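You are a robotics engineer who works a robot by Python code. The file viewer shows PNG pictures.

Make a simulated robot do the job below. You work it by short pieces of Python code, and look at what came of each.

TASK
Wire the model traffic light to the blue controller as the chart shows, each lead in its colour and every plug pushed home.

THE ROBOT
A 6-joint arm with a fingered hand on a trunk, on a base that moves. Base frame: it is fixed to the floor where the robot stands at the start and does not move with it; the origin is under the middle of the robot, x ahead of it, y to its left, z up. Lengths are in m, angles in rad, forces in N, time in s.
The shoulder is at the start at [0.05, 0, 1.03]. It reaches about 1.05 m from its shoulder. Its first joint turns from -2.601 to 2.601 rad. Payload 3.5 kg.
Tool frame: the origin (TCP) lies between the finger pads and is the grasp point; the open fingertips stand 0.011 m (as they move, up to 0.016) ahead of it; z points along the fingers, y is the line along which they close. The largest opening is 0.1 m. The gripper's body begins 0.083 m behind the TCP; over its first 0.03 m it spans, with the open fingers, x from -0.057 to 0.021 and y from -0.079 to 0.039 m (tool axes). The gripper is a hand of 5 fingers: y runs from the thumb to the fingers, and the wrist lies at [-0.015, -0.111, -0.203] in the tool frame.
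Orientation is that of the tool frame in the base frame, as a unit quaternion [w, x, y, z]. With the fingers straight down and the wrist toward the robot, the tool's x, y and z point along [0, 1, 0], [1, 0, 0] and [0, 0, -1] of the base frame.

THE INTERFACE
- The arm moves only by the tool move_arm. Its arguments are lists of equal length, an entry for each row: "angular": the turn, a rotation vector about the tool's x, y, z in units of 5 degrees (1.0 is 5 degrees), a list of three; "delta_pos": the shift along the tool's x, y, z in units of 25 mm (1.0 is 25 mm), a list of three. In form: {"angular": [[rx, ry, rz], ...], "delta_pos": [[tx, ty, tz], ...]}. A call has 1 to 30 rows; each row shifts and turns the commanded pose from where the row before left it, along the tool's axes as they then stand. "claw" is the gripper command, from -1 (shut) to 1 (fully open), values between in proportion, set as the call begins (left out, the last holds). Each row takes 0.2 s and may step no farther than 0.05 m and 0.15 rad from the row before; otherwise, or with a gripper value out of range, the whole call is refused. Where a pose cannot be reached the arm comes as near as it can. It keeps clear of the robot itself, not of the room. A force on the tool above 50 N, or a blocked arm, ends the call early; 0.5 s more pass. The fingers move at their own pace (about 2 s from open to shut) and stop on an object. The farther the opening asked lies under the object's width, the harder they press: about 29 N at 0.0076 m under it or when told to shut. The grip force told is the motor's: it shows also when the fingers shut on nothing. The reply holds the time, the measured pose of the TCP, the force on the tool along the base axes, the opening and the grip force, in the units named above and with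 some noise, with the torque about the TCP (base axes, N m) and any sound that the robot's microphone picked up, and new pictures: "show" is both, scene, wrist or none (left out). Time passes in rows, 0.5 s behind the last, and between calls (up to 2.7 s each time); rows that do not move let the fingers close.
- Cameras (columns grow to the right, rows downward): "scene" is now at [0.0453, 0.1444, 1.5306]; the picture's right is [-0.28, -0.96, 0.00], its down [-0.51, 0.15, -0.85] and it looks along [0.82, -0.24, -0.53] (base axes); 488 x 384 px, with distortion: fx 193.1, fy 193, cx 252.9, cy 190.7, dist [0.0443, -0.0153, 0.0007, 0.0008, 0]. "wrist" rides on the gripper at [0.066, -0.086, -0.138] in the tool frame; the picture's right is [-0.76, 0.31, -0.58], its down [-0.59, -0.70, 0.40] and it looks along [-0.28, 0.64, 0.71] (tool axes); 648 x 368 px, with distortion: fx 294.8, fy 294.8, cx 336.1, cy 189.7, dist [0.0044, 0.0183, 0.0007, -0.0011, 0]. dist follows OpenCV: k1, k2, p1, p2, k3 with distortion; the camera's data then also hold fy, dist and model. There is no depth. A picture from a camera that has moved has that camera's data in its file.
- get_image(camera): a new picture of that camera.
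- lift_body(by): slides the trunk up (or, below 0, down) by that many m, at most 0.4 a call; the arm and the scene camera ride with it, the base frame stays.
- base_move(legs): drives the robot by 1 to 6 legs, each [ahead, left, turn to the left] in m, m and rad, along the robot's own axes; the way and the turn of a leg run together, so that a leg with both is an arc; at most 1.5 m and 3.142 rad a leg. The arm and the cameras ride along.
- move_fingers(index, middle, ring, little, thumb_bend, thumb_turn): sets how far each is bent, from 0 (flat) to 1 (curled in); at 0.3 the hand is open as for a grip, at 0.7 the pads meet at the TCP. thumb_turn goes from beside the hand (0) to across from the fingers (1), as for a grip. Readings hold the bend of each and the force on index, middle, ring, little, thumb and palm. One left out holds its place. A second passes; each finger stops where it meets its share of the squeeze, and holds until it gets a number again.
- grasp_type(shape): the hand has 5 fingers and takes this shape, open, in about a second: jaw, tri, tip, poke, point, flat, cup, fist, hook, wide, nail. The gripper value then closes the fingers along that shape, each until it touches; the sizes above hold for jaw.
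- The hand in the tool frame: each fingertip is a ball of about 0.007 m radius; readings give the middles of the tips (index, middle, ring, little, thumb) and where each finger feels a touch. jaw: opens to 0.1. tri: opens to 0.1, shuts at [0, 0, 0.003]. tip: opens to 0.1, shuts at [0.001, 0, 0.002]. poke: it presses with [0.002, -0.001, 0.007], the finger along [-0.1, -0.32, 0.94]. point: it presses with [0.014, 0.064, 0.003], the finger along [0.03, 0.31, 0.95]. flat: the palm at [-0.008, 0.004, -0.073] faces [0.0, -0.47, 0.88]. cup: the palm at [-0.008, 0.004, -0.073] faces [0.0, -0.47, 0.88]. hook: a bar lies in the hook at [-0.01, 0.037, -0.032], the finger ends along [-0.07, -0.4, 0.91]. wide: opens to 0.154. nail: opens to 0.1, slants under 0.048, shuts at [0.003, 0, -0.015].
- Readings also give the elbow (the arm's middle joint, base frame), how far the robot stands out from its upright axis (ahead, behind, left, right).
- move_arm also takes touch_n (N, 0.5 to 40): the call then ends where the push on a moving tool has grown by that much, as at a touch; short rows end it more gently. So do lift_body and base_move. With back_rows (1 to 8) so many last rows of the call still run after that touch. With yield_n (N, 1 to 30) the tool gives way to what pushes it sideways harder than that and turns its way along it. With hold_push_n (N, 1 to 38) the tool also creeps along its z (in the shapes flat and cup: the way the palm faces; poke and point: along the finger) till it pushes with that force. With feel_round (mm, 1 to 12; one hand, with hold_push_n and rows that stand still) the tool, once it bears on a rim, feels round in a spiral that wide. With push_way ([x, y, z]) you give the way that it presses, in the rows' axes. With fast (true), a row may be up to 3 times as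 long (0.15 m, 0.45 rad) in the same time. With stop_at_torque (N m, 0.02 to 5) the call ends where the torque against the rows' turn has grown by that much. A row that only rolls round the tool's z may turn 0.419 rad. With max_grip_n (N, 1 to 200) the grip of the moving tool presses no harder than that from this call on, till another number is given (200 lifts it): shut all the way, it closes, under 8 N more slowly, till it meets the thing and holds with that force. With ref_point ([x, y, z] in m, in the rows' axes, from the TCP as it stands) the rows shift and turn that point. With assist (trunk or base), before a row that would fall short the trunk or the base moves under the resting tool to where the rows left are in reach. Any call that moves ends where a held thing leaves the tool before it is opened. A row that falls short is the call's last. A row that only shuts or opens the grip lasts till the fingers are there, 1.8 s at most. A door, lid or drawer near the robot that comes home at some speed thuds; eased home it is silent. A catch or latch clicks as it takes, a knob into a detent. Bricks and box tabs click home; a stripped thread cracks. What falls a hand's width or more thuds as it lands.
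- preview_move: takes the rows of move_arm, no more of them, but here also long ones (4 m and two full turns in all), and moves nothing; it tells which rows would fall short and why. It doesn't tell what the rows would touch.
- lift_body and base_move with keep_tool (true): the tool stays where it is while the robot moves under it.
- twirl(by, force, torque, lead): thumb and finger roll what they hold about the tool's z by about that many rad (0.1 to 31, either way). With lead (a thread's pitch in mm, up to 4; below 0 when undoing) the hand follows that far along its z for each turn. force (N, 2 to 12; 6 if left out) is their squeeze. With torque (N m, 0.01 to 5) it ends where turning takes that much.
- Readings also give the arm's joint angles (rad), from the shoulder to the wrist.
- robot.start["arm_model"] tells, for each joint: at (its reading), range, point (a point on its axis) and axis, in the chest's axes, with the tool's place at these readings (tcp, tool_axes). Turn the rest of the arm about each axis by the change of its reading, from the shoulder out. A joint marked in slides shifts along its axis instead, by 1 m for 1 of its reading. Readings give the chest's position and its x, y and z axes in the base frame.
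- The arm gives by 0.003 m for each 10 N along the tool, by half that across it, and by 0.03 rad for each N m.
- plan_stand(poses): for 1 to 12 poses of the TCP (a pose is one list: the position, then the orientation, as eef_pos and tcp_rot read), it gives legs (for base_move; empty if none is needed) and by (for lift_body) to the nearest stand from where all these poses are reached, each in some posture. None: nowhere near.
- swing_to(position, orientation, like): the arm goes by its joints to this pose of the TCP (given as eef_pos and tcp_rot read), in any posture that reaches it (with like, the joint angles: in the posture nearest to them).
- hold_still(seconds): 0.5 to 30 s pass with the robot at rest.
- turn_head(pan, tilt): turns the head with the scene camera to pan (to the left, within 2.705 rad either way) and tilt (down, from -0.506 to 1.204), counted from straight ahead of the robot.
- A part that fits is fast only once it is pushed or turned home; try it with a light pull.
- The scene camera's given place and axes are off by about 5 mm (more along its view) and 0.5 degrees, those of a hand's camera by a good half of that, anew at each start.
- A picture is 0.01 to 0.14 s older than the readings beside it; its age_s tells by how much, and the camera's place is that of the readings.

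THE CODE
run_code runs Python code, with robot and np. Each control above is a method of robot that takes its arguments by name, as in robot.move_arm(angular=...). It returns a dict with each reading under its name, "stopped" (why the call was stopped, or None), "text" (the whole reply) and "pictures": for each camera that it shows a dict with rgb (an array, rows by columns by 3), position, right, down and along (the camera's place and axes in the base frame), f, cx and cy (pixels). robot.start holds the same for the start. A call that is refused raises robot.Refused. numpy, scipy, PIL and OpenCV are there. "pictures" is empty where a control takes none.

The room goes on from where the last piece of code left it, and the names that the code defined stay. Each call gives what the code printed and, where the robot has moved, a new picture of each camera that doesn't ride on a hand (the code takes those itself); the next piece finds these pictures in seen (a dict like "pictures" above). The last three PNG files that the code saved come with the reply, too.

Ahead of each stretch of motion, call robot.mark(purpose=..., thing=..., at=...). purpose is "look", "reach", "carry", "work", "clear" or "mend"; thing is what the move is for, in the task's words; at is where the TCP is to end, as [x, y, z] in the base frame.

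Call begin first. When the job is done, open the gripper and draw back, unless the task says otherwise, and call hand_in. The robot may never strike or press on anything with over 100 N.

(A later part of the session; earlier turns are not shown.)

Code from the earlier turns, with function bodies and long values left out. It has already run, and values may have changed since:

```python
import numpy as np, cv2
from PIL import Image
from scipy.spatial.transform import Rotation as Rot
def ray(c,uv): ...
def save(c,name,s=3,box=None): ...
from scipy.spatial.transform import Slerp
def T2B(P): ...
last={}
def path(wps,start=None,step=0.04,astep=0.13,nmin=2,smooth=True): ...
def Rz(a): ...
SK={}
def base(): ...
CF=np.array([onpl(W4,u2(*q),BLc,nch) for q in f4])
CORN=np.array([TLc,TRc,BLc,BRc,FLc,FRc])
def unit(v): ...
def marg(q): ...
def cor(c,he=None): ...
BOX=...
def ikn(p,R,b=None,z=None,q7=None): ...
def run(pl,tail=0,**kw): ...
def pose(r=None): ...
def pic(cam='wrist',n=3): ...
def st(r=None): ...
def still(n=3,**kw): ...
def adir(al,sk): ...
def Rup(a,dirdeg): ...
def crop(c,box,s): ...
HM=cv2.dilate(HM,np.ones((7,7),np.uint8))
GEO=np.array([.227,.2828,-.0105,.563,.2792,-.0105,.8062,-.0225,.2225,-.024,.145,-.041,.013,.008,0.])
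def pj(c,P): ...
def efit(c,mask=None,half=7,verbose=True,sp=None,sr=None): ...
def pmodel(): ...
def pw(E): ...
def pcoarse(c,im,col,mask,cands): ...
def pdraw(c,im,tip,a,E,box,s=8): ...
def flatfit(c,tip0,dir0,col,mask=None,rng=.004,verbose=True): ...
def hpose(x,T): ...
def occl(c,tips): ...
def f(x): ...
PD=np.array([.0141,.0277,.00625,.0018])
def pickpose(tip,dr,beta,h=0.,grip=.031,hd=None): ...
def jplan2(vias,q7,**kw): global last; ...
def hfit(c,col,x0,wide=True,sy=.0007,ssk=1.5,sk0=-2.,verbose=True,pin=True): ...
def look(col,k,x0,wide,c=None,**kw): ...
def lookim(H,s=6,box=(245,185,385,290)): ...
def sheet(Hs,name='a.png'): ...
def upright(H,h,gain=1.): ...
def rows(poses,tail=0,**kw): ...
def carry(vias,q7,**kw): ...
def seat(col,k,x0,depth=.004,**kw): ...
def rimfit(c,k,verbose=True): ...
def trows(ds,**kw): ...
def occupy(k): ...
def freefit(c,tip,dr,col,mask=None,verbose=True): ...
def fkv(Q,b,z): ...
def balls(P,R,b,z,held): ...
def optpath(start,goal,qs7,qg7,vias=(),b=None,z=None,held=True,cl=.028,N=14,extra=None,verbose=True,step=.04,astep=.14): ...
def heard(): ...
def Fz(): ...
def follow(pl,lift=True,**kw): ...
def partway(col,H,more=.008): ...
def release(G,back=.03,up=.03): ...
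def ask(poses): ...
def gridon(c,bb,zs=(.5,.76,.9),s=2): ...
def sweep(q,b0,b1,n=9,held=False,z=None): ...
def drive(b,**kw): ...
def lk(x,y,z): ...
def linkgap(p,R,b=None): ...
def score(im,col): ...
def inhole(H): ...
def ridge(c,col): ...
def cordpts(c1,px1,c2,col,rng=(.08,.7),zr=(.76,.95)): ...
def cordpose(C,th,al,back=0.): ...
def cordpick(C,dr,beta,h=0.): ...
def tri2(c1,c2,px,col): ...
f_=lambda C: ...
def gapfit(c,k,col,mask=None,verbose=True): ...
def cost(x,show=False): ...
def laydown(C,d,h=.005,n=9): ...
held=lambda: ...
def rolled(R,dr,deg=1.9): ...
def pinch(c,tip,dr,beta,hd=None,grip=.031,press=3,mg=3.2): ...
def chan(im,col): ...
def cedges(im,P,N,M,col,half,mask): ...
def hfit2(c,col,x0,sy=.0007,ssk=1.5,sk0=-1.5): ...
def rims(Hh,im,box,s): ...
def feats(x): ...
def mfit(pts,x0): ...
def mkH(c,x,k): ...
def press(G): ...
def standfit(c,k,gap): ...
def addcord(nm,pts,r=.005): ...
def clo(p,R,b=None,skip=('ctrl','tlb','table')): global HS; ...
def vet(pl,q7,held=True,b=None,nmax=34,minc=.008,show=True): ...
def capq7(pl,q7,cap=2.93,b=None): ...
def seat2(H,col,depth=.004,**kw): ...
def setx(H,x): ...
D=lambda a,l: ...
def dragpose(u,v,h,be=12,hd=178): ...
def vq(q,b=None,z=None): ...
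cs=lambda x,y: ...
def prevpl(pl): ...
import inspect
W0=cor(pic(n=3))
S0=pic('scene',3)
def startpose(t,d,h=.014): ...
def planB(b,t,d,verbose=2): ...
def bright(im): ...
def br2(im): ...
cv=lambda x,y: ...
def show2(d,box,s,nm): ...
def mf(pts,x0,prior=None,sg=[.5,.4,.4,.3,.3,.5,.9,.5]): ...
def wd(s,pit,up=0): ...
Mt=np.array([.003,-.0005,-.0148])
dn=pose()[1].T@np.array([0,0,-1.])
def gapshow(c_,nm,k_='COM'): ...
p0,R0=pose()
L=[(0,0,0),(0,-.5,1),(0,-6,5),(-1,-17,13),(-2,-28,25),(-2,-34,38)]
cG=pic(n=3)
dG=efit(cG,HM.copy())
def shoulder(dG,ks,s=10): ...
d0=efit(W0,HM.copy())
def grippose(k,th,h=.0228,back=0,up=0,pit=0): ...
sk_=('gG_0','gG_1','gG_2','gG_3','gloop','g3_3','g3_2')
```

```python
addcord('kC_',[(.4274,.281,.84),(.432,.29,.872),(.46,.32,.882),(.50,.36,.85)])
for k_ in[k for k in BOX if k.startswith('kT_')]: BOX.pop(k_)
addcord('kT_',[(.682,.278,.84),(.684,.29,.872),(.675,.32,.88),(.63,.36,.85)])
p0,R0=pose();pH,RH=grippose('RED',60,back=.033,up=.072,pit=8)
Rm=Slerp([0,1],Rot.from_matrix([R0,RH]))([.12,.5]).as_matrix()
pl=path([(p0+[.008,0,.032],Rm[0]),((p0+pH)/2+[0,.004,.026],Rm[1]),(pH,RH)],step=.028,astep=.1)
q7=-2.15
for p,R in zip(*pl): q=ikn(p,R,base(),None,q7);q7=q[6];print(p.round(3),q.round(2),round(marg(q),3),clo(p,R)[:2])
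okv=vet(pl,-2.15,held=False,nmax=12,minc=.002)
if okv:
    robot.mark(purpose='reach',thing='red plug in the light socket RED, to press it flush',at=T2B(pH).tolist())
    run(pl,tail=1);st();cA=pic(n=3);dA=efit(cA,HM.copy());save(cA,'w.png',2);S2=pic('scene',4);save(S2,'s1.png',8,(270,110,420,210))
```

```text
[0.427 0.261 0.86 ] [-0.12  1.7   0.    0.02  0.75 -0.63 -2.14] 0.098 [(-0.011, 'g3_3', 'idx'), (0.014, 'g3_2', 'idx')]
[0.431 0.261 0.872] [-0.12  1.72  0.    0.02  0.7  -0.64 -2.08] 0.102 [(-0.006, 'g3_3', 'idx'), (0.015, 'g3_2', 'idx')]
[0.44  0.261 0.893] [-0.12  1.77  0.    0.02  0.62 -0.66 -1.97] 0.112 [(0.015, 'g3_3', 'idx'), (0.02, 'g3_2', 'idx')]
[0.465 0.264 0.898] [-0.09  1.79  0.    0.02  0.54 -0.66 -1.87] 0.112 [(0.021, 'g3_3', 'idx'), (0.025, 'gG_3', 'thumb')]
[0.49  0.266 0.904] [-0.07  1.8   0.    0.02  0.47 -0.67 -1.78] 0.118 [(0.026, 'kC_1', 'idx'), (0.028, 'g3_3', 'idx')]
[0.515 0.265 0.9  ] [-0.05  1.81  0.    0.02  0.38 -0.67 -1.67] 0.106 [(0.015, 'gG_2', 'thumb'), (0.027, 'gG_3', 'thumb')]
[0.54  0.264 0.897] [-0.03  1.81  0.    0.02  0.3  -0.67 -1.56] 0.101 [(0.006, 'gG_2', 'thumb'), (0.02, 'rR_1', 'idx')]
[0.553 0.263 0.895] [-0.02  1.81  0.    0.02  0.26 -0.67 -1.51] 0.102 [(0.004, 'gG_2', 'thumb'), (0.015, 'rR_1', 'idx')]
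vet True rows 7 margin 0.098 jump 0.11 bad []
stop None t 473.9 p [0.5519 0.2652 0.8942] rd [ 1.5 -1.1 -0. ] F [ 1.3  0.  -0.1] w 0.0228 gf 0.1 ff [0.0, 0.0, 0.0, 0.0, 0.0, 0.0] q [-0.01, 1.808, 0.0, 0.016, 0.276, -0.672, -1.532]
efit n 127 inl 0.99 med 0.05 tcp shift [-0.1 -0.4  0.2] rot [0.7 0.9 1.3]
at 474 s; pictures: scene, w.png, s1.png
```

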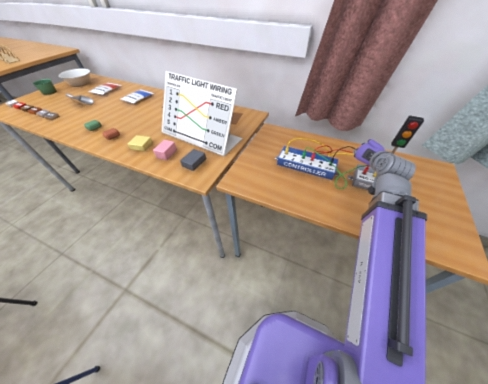

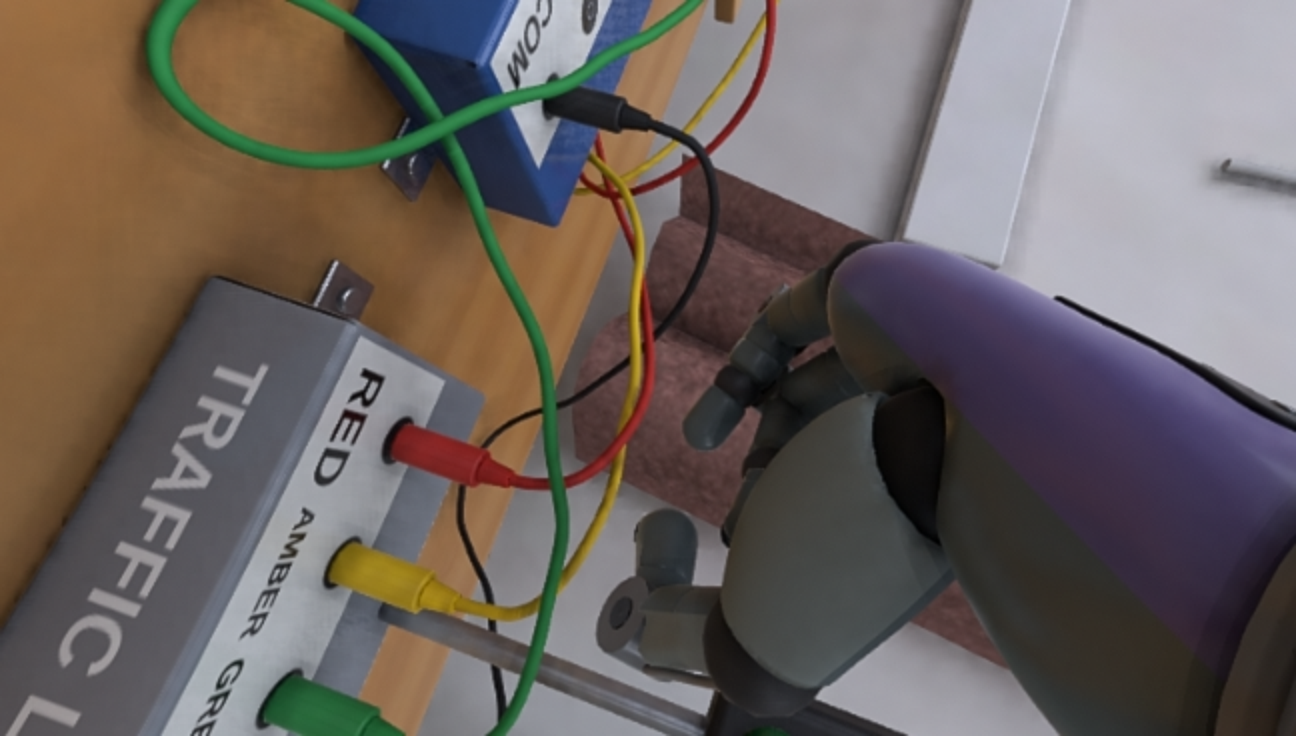

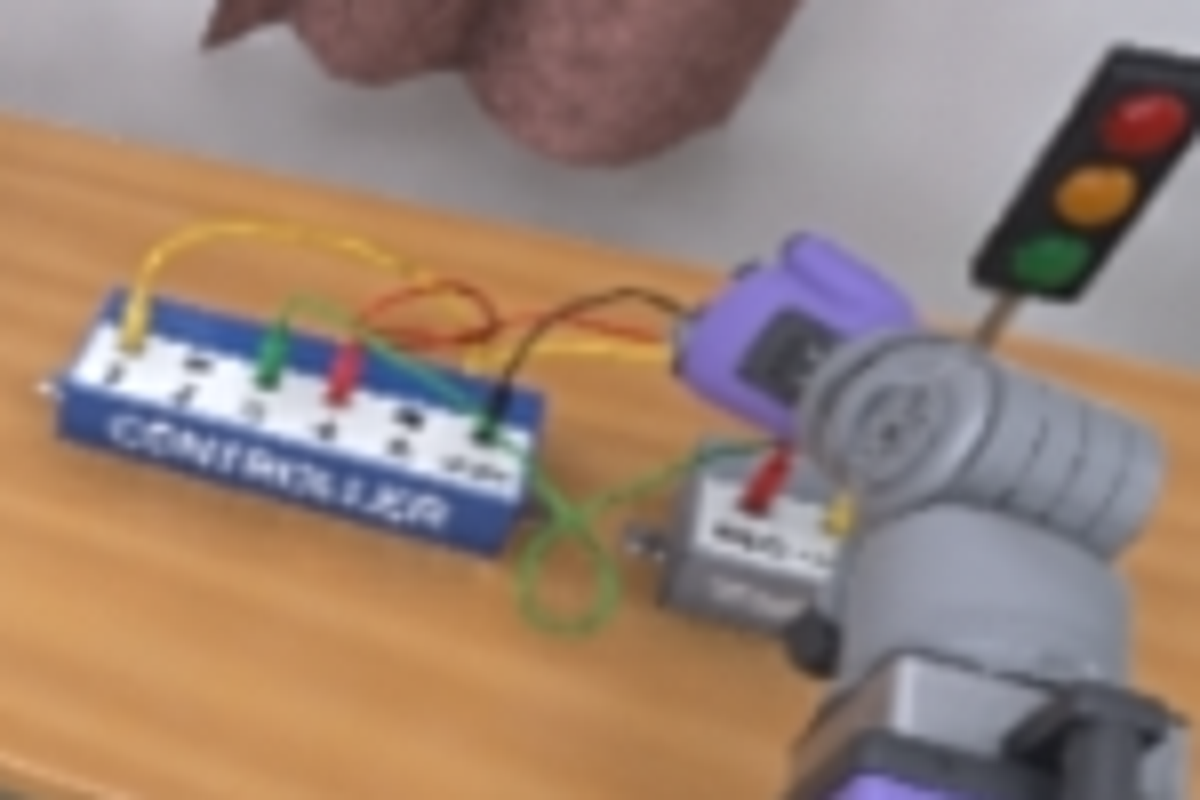

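```python
for k_,col in(('RED','red'),('AMB','yellow')): x,im=gapfit(dA,k_,col)
Image.fromarray(shoulder(dA,('RED','AMB','COM','RED'))).save('g.png')
px=[np.array(q)/2-.25 for q in[(470,190),(510,280),(543,360),(550,440),(562,520),(548,600),(530,675)]]
print('with W0');o1=cordpts(dA,px,d0,'green',rng=(.1,.3),zr=(.79,.92))
print('with scene');o2=cordpts(dA,px,S0,'green',rng=(.1,.3),zr=(.79,.92))
px=[np.array(q)/2-.25 for q in[(540,483),(600,463),(640,410),(650,330)]]
print('red');o3=cordpts(dA,px,d0,'red',rng=(.15,.35),zr=(.79,.92))
px=[np.array(q)/2-.25 for q in[(520,610),(590,530),(620,460),(637,380)]]
print('yellow');o3=cordpts(dA,px,d0,'yellow',rng=(.15,.35),zr=(.79,.92))
for q in[(470,190),(510,280),(543,360),(550,440),(562,520),(548,600),(530,675)]:
    o_,d_=ray(dA,np.array(q)/2-.25);print(q,[(o_+d_*(v-o_[1])/d_[1]).round(3).tolist() for v in(.24,.25,.26,.27)])
```

```text
RED xy,gap mm [-0.1  0.1  1.7] [44 10  6]
AMB xy,gap mm [-0.2  0.  -1.1] [44 10  1]
with W0
[235.  95.] [[0.507, 0.197, 0.841], [0.492, 0.233, 0.819], [0.49, 0.237, 0.817], [0.48, 0.262, 0.803]]
[255. 140.] [[0.511, 0.236, 0.838], [0.51, 0.243, 0.835], [0.506, 0.255, 0.83], [0.496, 0.292, 0.813]]
[271. 180.] [[0.529, 0.237, 0.855], [0.526, 0.252, 0.849], [0.519, 0.3, 0.833], [0.518, 0.305, 0.831]]
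[275. 220.] [[0.549, 0.189, 0.877], [0.547, 0.255, 0.859], [0.547, 0.268, 0.856], [0.546, 0.281, 0.852], [0.546, 0.289, 0.85], [0.546, 0.296, 0.847], [0.545, 0.325, 0.839]]
[281. 260.] [[0.567, 0.26, 0.869], [0.569, 0.283, 0.864], [0.571, 0.313, 0.858]]
[274. 300.] [[0.573, 0.191, 0.886], [0.574, 0.199, 0.885], [0.576, 0.207, 0.883], [0.588, 0.262, 0.873], [0.591, 0.274, 0.871], [0.596, 0.299, 0.866]]
[265. 337.] [[0.583, 0.188, 0.888], [0.584, 0.192, 0.887], [0.586, 0.197, 0.886], [0.588, 0.205, 0.885], [0.59, 0.21, 0.884], [0.592, 0.217, 0.883], [0.615, 0.284, 0.872]]
with scene
[235.  95.] [[0.477, 0.269, 0.798]]
[255. 140.] [[0.527, 0.18, 0.864], [0.502, 0.269, 0.824]]
[271. 180.] [[0.532, 0.214, 0.863], [0.524, 0.27, 0.843]]
[275. 220.] [[0.548, 0.217, 0.869], [0.547, 0.268, 0.856]]
[281. 260.] [[0.567, 0.265, 0.868]]
[274. 300.] [[0.58, 0.225, 0.88], [0.591, 0.278, 0.87]]
[265. 337.] [[0.588, 0.205, 0.885], [0.614, 0.282, 0.872], [0.623, 0.309, 0.867]]
red
[270. 241.] [[0.559, 0.25, 0.862], [0.559, 0.261, 0.859], [0.56, 0.269, 0.857], [0.56, 0.28, 0.854], [0.56, 0.288, 0.852], [0.561, 0.299, 0.849]]
[300. 231.] [[0.548, 0.288, 0.869], [0.548, 0.297, 0.867], [0.548, 0.301, 0.866]]
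[320. 205.] [[0.525, 0.298, 0.874], [0.525, 0.304, 0.873], [0.524, 0.31, 0.872]]
[325. 165.] [[0.495, 0.305, 0.866], [0.492, 0.316, 0.864], [0.49, 0.322, 0.863], [0.489, 0.325, 0.862]]
yellow
[260. 305.] [[0.591, 0.255, 0.868], [0.597, 0.276, 0.863], [0.597, 0.28, 0.863], [0.602, 0.298, 0.858]]
[295. 265.] [[0.567, 0.27, 0.876], [0.569, 0.292, 0.872], [0.571, 0.312, 0.869]]
[310. 230.] [[0.545, 0.274, 0.877], [0.544, 0.298, 0.873], [0.544, 0.302, 0.872], [0.543, 0.325, 0.869]]
[318. 190.] [[0.52, 0.274, 0.873], [0.513, 0.311, 0.867], [0.512, 0.316, 0.866], [0.508, 0.344, 0.861]]
(470, 190) [[0.489, 0.24, 0.815], [0.485, 0.25, 0.81], [0.481, 0.26, 0.804], [0.476, 0.27, 0.798]]
(510, 280) [[0.51, 0.24, 0.837], [0.508, 0.25, 0.832], [0.505, 0.26, 0.828], [0.502, 0.27, 0.823]]
(543, 360) [[0.528, 0.24, 0.854], [0.527, 0.25, 0.85], [0.525, 0.26, 0.847], [0.524, 0.27, 0.843]]
(550, 440) [[0.547, 0.24, 0.863], [0.547, 0.25, 0.86], [0.547, 0.26, 0.858], [0.547, 0.27, 0.855]]
(562, 520) [[0.565, 0.24, 0.873], [0.566, 0.25, 0.871], [0.567, 0.26, 0.869], [0.568, 0.27, 0.867]]
(548, 600) [[0.583, 0.24, 0.877], [0.585, 0.25, 0.875], [0.588, 0.26, 0.873], [0.59, 0.27, 0.871]]
(530, 675) [[0.6, 0.24, 0.879], [0.603, 0.25, 0.877], [0.607, 0.26, 0.876], [0.61, 0.27, 0.874]]
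at 474 s; pictures: g.png
```

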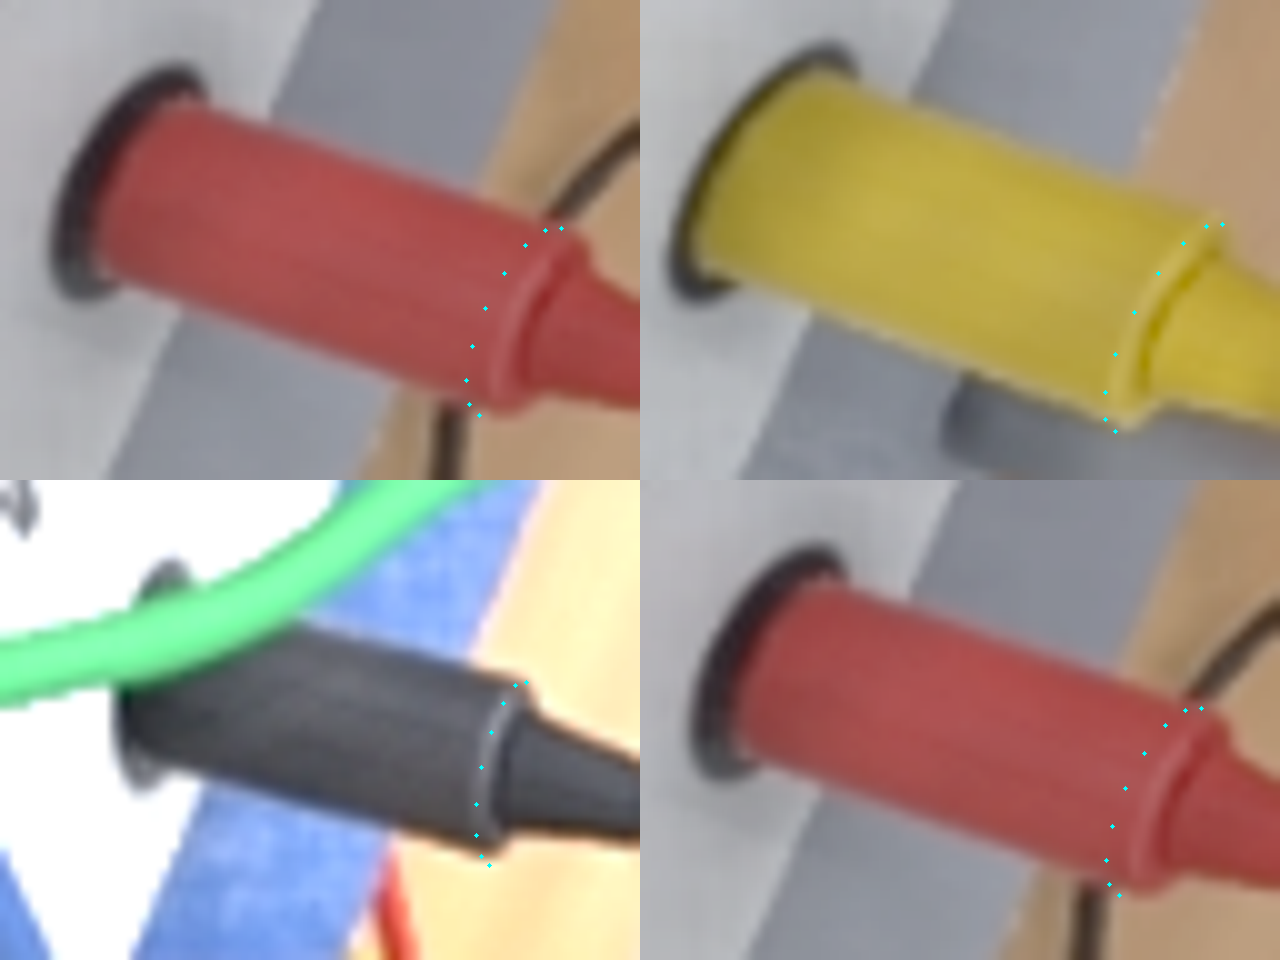

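```python
p0,R0=dA['pose']
L=[grippose('RED',th,.0235,back=b_,up=u_,pit=pi_) for th,b_,u_,pi_ in((62,.024,.069,7),(66,.010,.062,5),(68,.006,.048,4),(68,.007,.033,3),(68,.009,.018,3),(68,.008,.006,3),(67,.003,.001,3),(67,0,0,3))]
q7=-1.5
for p,R in L:
    q=ikn(p,R,base(),None,q7);q7=q[6];print(q.round(2),round(marg(q),3),[x for x in clo(p,R,skip=[k for k in BOX if '_' in k]+['gloop','plugRED'])[:2]]);assert marg(q)>.03
robot.mark(purpose='reach',thing='red plug in the light socket RED, to press it flush',at=T2B(L[-1][0]).tolist())
r=rows([(p0,R0)]+L,tail=1,claw=-.6);st()
cH=pic(n=3);save(cH,'w.png',2);G=hfit(cH,'red',[.036,0,0,65,0],True,pin=False,ssk=3,sy=.002)
Image.fromarray(rims(G,bright(cH['rgb']),np.array([265,185,385,295]),10)).save('r0.png');print(standfit(cH,'RED',0)*1000)
```

```text
[ 0.    1.8   0.    0.03  0.34 -0.66 -1.61] 0.127 [(0.059, 'plugAMB', 'thumb'), (0.06, 'head', 'lit')]
[ 0.04  1.77  0.    0.03  0.51 -0.65 -1.81] 0.169 [(0.046, 'plugAMB', 'thumb'), (0.048, 'head', 'lit')]
[ 0.06  1.73  0.    0.03  0.61 -0.64 -1.93] 0.172 [(0.032, 'plugAMB', 'thumb'), (0.047, 'plugGRN', 'thumb')]
[ 0.06  1.7   0.    0.03  0.64 -0.59 -1.98] 0.147 [(0.02, 'plugAMB', 'thumb'), (0.038, 'plugGRN', 'thumb')]
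[ 0.05  1.67  0.    0.03  0.67 -0.57 -2.01] 0.129 [(0.013, 'plugAMB', 'thumb'), (0.033, 'tlb', 'thumb')]
[ 0.05  1.65  0.    0.03  0.69 -0.55 -2.04] 0.128 [(0.012, 'plugAMB', 'thumb'), (0.021, 'tlb', 'thumb')]
[ 0.05  1.64  0.    0.03  0.67 -0.53 -2.02] 0.146 [(0.008, 'plugAMB', 'thumb'), (0.016, 'tlb', 'thumb')]
[ 0.05  1.63  0.    0.03  0.68 -0.53 -2.02] 0.159 [(0.006, 'plugAMB', 'thumb'), (0.015, 'tlb', 'thumb')]
stop None t 475.8 p [0.5685 0.2915 0.8264] rd [ 0.1 -0.2 -2.2] F [-0.1 -1.   0.7] w 0.0212 gf 0.1 ff [0.1, 0.0, 0.0, 0.0, 0.0, 0.1] q [0.058, 1.634, 0.0, 0.024, 0.682, -0.527, -2.032]
hfit tip [34.8  0.9  2.2] grip,out,side [36.   2.1  1.5] al,sk [65.9 -1. ] n [35  5  6  0  0] res [0.01, -0.01, -0.07, None, None] inl 0.93
[ 0.5267 -0.7513 24.8056]
at 476 s; pictures: scene, w.png, r0.png
```

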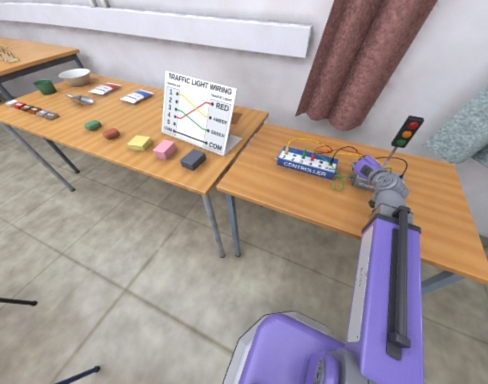

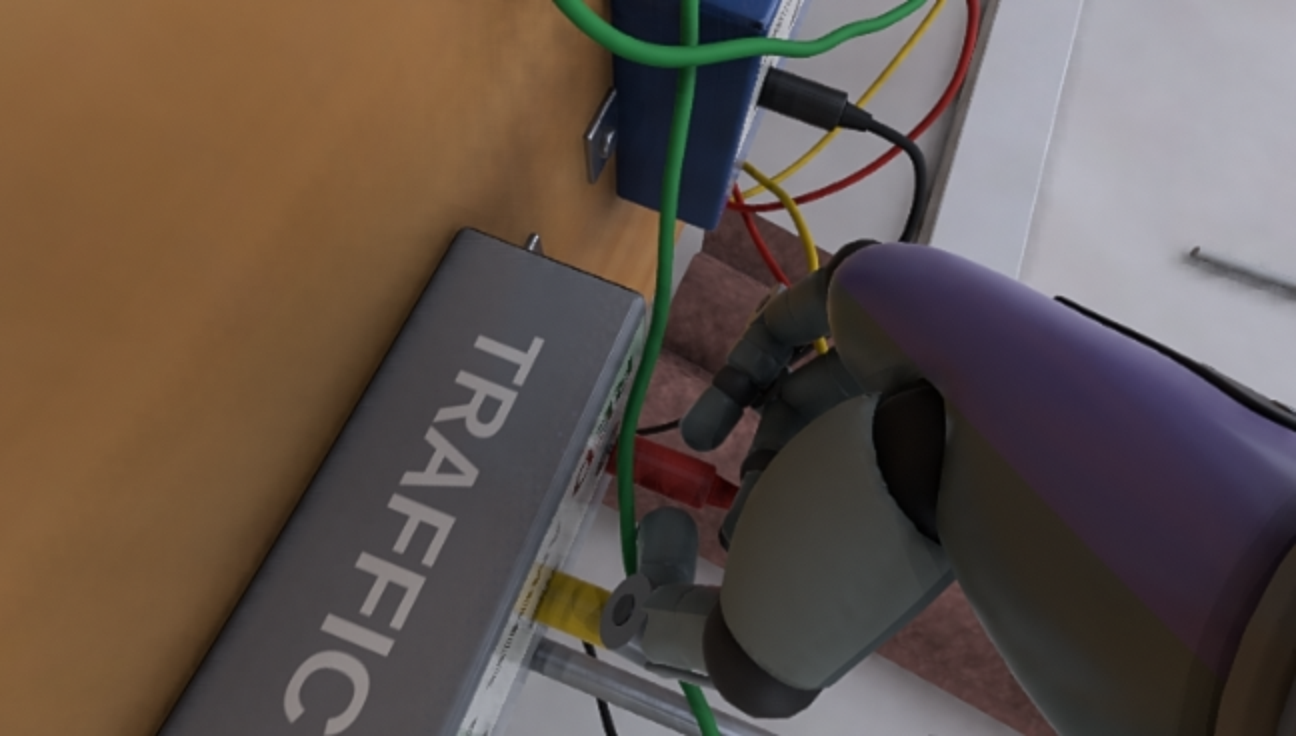

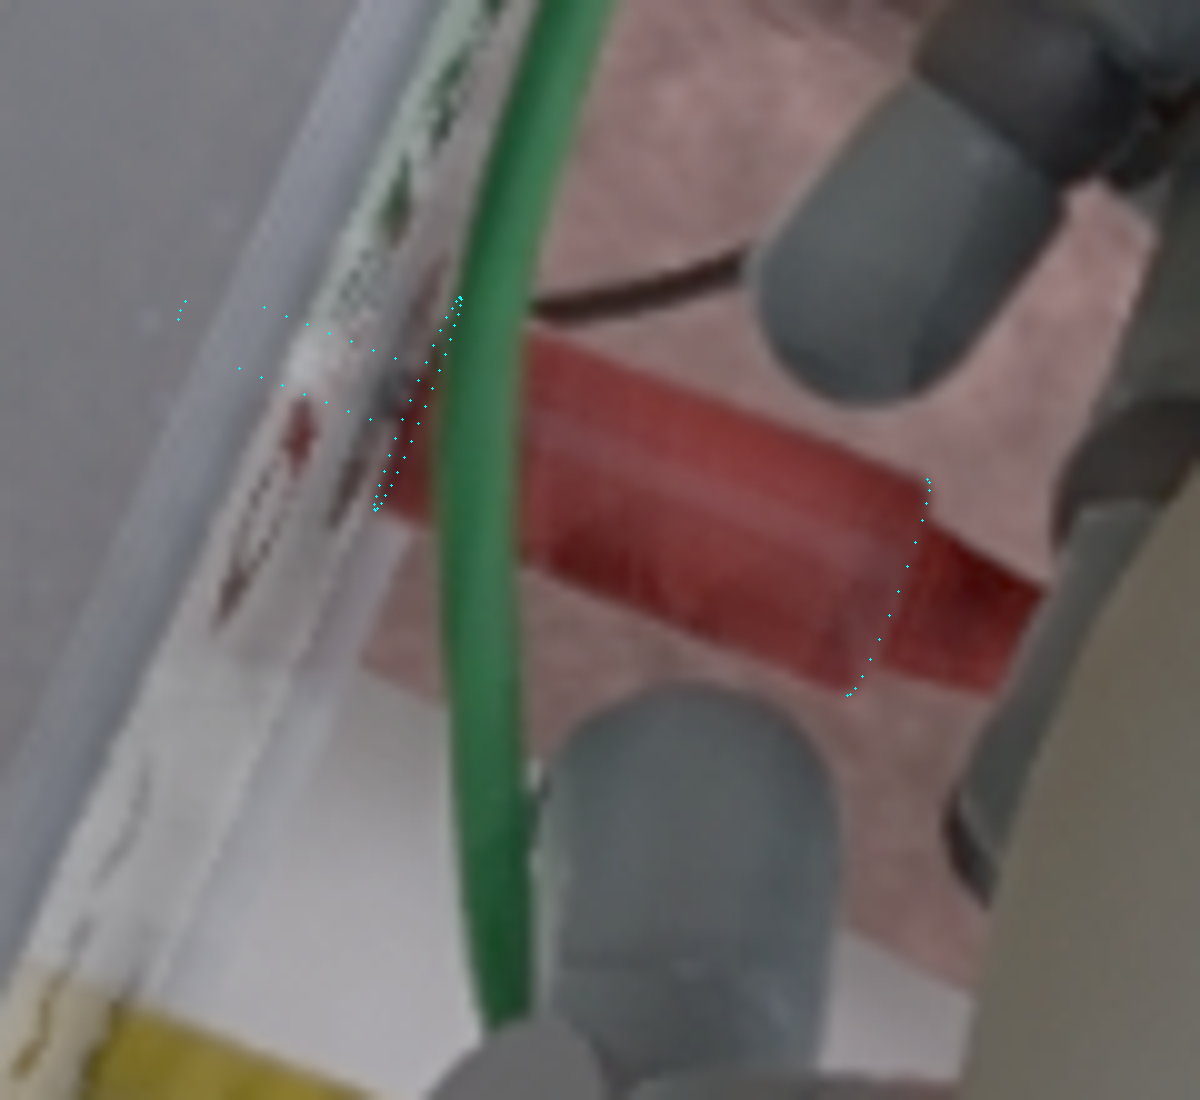

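```python
def gapshow(c_,nm,k_='COM',col='black',al=66):
    d_=efit(c_,HM.copy(),verbose=False);h_=hfit(c_,col,[.0355,0,0,al,0],True,pin=False,ssk=3,sy=.002)
    cc=dict(cor(c_));dz=rimfit(c_,k_,False);p,R=cc['pose'];p2,R2=d_['pose']
    print('gap by rim',round(((p+R@h_['tip'])[2]-dz-GEO[6]+PD[0])*1000,1),'by efit',round(((p2+R2@h_['tip'])[2]-GEO[6]+PD[0])*1000,1))
    bb=np.array([285,200,385,270]);o=crop(dict(rgb=br2(c_['rgb'])),bb,12)
    v=unit((d_['position']-SK[k_])*[1,1,0]);n_=np.cross(v,[0,0,1]);t=np.linspace(-np.pi/2,np.pi/2,13)
    for q_ in pj(d_,SK[k_]+[0,0,.0277]+.0063*(np.cos(t)[:,None]*v+np.sin(t)[:,None]*n_)): cv2.circle(o,tuple(((q_-bb[:2]+.5)*12).astype(int)),2,(255,255,0),-1)
    Image.fromarray(o).save(nm)
dn=pose()[1].T@np.array([0,0,-1.]);ow=unit(np.cross(G['a'],[0,1,0]))
robot.mark(purpose='work',thing='push the red plug flush in the light socket RED',at=T2B(pose()[0]+[0,0,-.004]).tolist())
trows([ow*.0009+np.array([0,.0006,0])],claw=-1,max_grip_n=18)
if last['gripper_force']<12: still(2)
st();trows([dn*.0015]*6+[0*dn],touch_n=18);st();cR=pic(n=2);gapshow(cR,'r1.png','RED','red')
```

```text
stop None t 477.5 p [0.5682 0.292  0.8261] rd [-0.5 -0.8 -0.9] F [-0.2  0.2  1.8] w 0.0067 gf 17.8 ff [15.8, 0.0, 0.0, 0.0, 15.8, 0.1] q [0.058, 1.634, 0.0, 0.026, 0.682, -0.527, -2.03]
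stop None t 479.2 p [0.5669 0.2915 0.8212] rd [ 1.5 -0.4 -1. ] F [-1.3  1.2 16.6] w 0.0067 gf 18.4 ff [18.1, 0.1, 0.1, 0.0, 17.5, 0.1] q [0.056, 1.623, 0.0, 0.026, 0.691, -0.518, -2.037]
hfit tip [34.  -1.7 -1.9] grip,out,side [35.1  0.1 -0.3] al,sk [66.4 -1.6] n [13 10  3  0  0] res [0.38, -0.0, -0.02, None, None] inl 0.77
gap by rim -1.2 by efit -0.2
at 479 s; pictures: scene, r1.png
```

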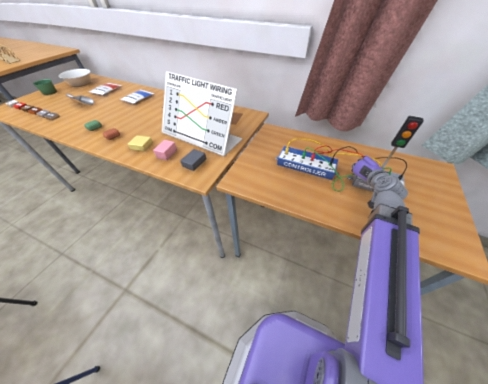

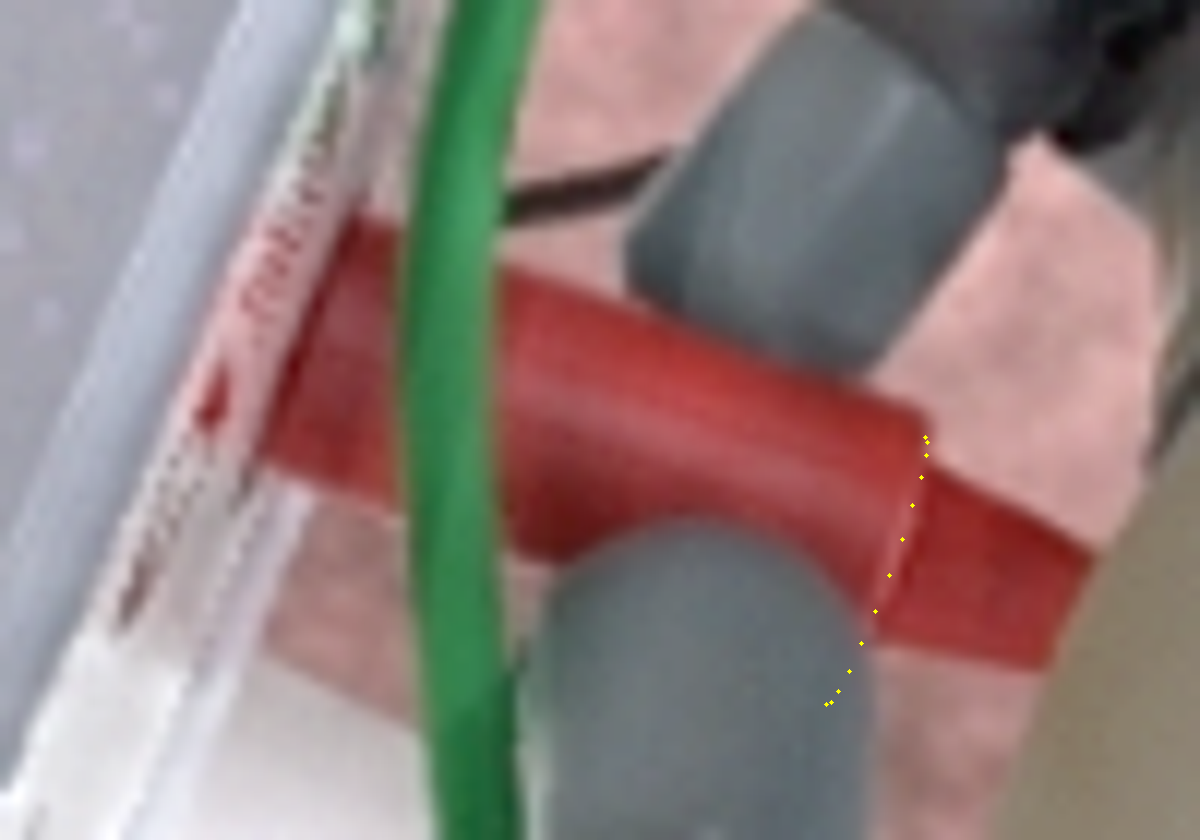

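```python
L=[grippose('RED',th,.0225,back=b_,up=u_,pit=pi_) for th,b_,u_,pi_ in((67,0,0,3),(67,.001,.001,3),(67,.006,.005,3),(68,.010,.018,3),(68,.010,.036,4),(69,.014,.056,6),(71,.026,.072,9))]
robot.mark(purpose='clear',thing='red plug in the light socket RED',at=T2B(L[-1][0]).tolist())
trows([-dn*.003]*2);st()
for p,R in L: q=ikn(p,R,base(),None,-2.);assert marg(q)>.03
r=rows(L,claw=-.6);st()
cA2=pic(n=3);dA2=efit(cA2,HM.copy());save(cA2,'w.png',2);Image.fromarray(shoulder(dA2,('RED','AMB','COM','RED'))).save('g.png')
```

```text
stop None t 480.1 p [0.5686 0.2922 0.8227] rd [-0.7 -1.6 -0.6] F [ 0.2 -0.1  3.7] w 0.0068 gf 17.7 ff [16.9, 0.0, 0.0, 0.1, 17.9, 0.0] q [0.058, 1.63, 0.0, 0.026, 0.686, -0.524, -2.033]
stop None t 481.7 p [0.557  0.2676 0.8934] rd [ 2.3 -1.1 -0.9] F [-0.1 -0.4  0.6] w 0.0211 gf 0.1 ff [0.0, 0.0, 0.0, 0.0, 0.1, 0.0] q [0.073, 1.805, 0.0, 0.028, 0.595, -0.789, -1.868]
efit n 145 inl 0.99 med 0.06 tcp shift [ 1.1  1.2 -0.9] rot [ 3.1 -1.  -2.2]
at 482 s; pictures: scene, w.png, g.png
```

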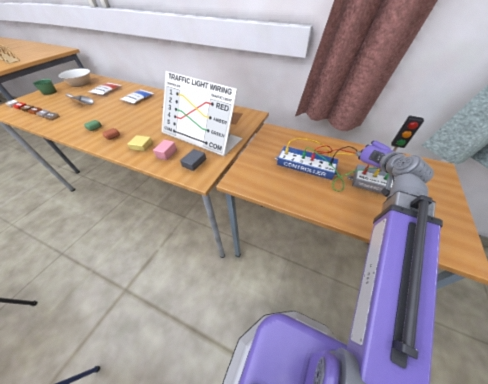

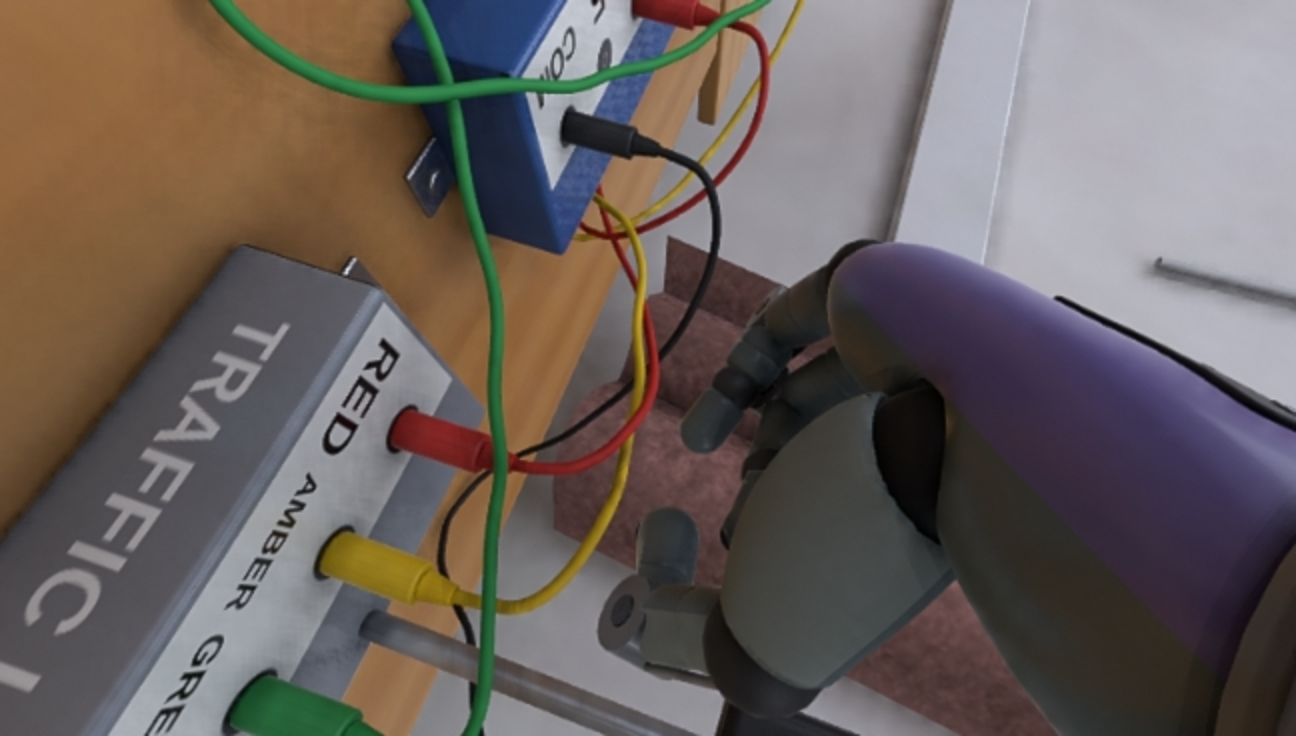

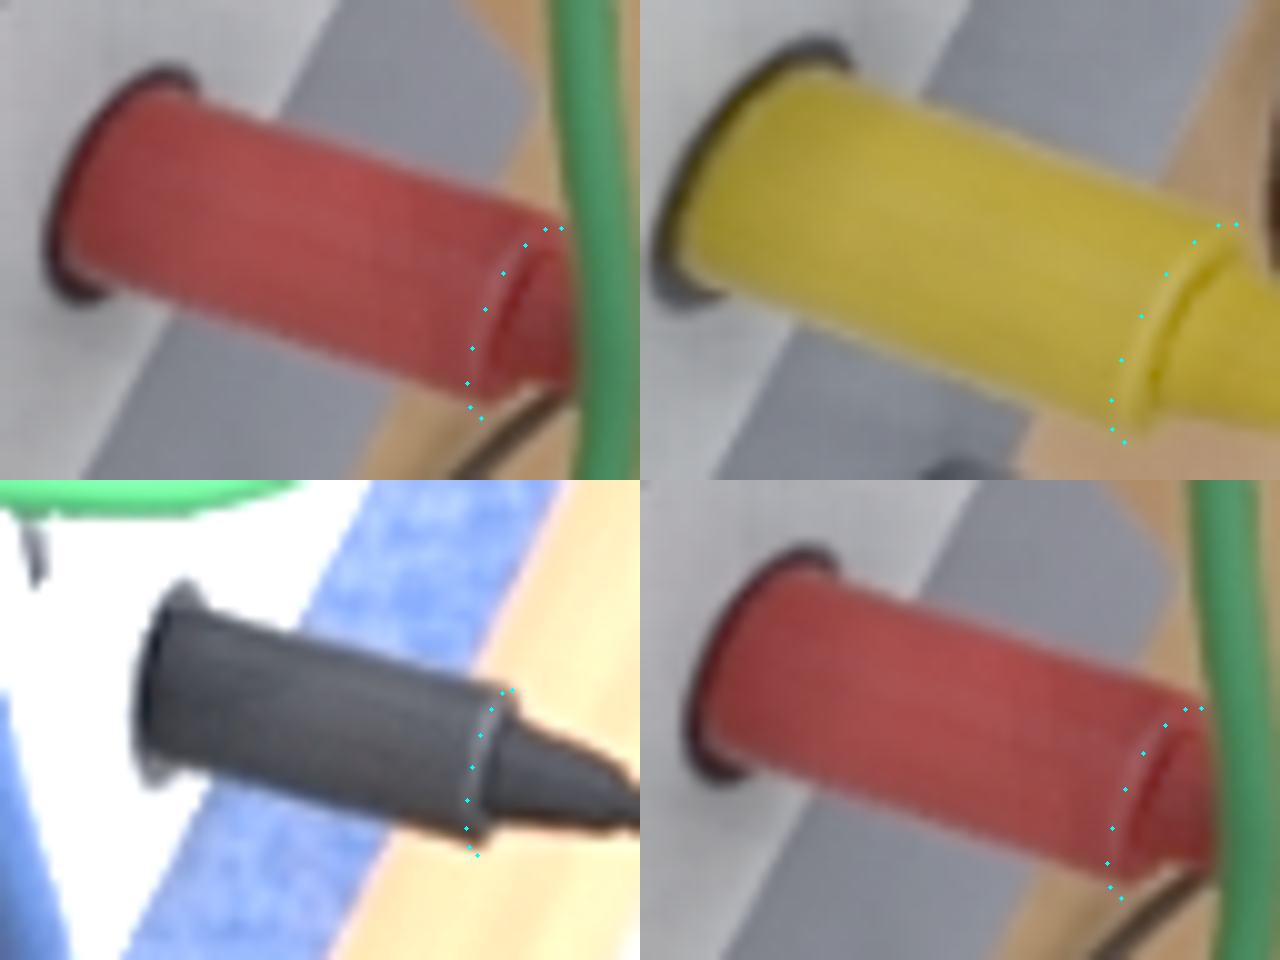

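```python
for k_ in[k for k in BOX if k.startswith('gG_')]: BOX.pop(k_)
addcord('gG_',[(.642,.278,.84),(.636,.27,.868),(.61,.255,.868),(.565,.24,.856),(.52,.225,.84)],.008)
p0,R0=pose();pH,RH=grippose('COMt',112,back=.036,up=.022,pit=3)
pl=optpath((p0,R0),(pH,RH),-1.87,-2.8,vias=[(*grippose('COMt',98,back=.04,up=.07,pit=8),-2.5)],held=False,cl=.022,N=8,step=.034,astep=.12,verbose=2)
okv=vet(pl,-1.87,held=False,nmax=14)
if okv:
    robot.mark(purpose='reach',thing='black plug in the light socket COM, to press it flush',at=T2B(pH).tolist())
    run(pl,tail=1);st();cB=pic(n=3);dB_=efit(cB,HM.copy());save(cB,'w.png',2);Image.fromarray(shoulder(dB_,('COMt','GRN','AMB','RED'))).save('g.png')
```

```text
opt rows 8 margin 0.164 clear [('tlb', 0.037, 8), ('head', 0.049, 2), ('plugRED', 0.053, 0), ('rR_0', 0.025, 0), ('rR_1', 0.016, 0), ('rR_2', 0.031, 0), ('yA_0', 0.037, 0), ('yA_1', 0.026, 0), ('yA_2', 0.037, 0), ('plugGRN', 0.042, 8), ('g3_3', 0.052, 0), ('plugCOMt', 0.023, 8), ('kC_1', 0.05, 0), ('kC_2', 0.057, 0), ('kT_0', 0.023, 8), ('kT_1', 0.036, 8), ('gG_0', 0.032, 6), ('gG_1', 0.021, 0), ('gG_2', 0.015, 0), ('gG_3', 0.027, 0)]
   [0.557 0.268 0.893] [-0.02 -0.16 -0.99] [0.61 0.07 1.01] [ 0.07  1.8   0.03  0.59 -0.79 -1.86]
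   [0.59  0.258 0.912] [ 0.01 -0.14 -0.99] [0.67 0.07 1.03] [ 0.19  1.83  0.04  0.82 -0.97 -2.12]
   [0.637 0.246 0.907] [ 0.03 -0.1  -0.99] [0.75 0.08 1.01] [ 0.34  1.8   0.07  1.05 -1.21 -2.41]
   [0.675 0.245 0.881] [ 0.05 -0.07 -1.  ] [0.82 0.1  0.98] [ 0.44  1.73  0.11  1.18 -1.44 -2.63]
   [0.69  0.258 0.846] [ 0.05 -0.04 -1.  ] [0.86 0.13 0.95] [ 0.47  1.66  0.15  1.23 -1.58 -2.78]
vet True rows 8 margin 0.163 jump 0.17 bad []
stop None t 484.6 p [0.6899 0.2594 0.8459] rd [ 2.4 -1.8 -1.2] F [-0.4 -0.2  0.1] w 0.0208 gf 0.2 ff [0.1, 0.1, 0.0, 0.0, 0.0, 0.0] q [0.48, 1.655, 0.0, 0.148, 1.227, -1.59, -2.784]
efit n 240 inl 0.87 med 0.14 tcp shift [ 0.3 -0.5 -1.2] rot [ 0.7 -0.9 -2.2]
at 485 s; pictures: scene, w.png, g.png
```

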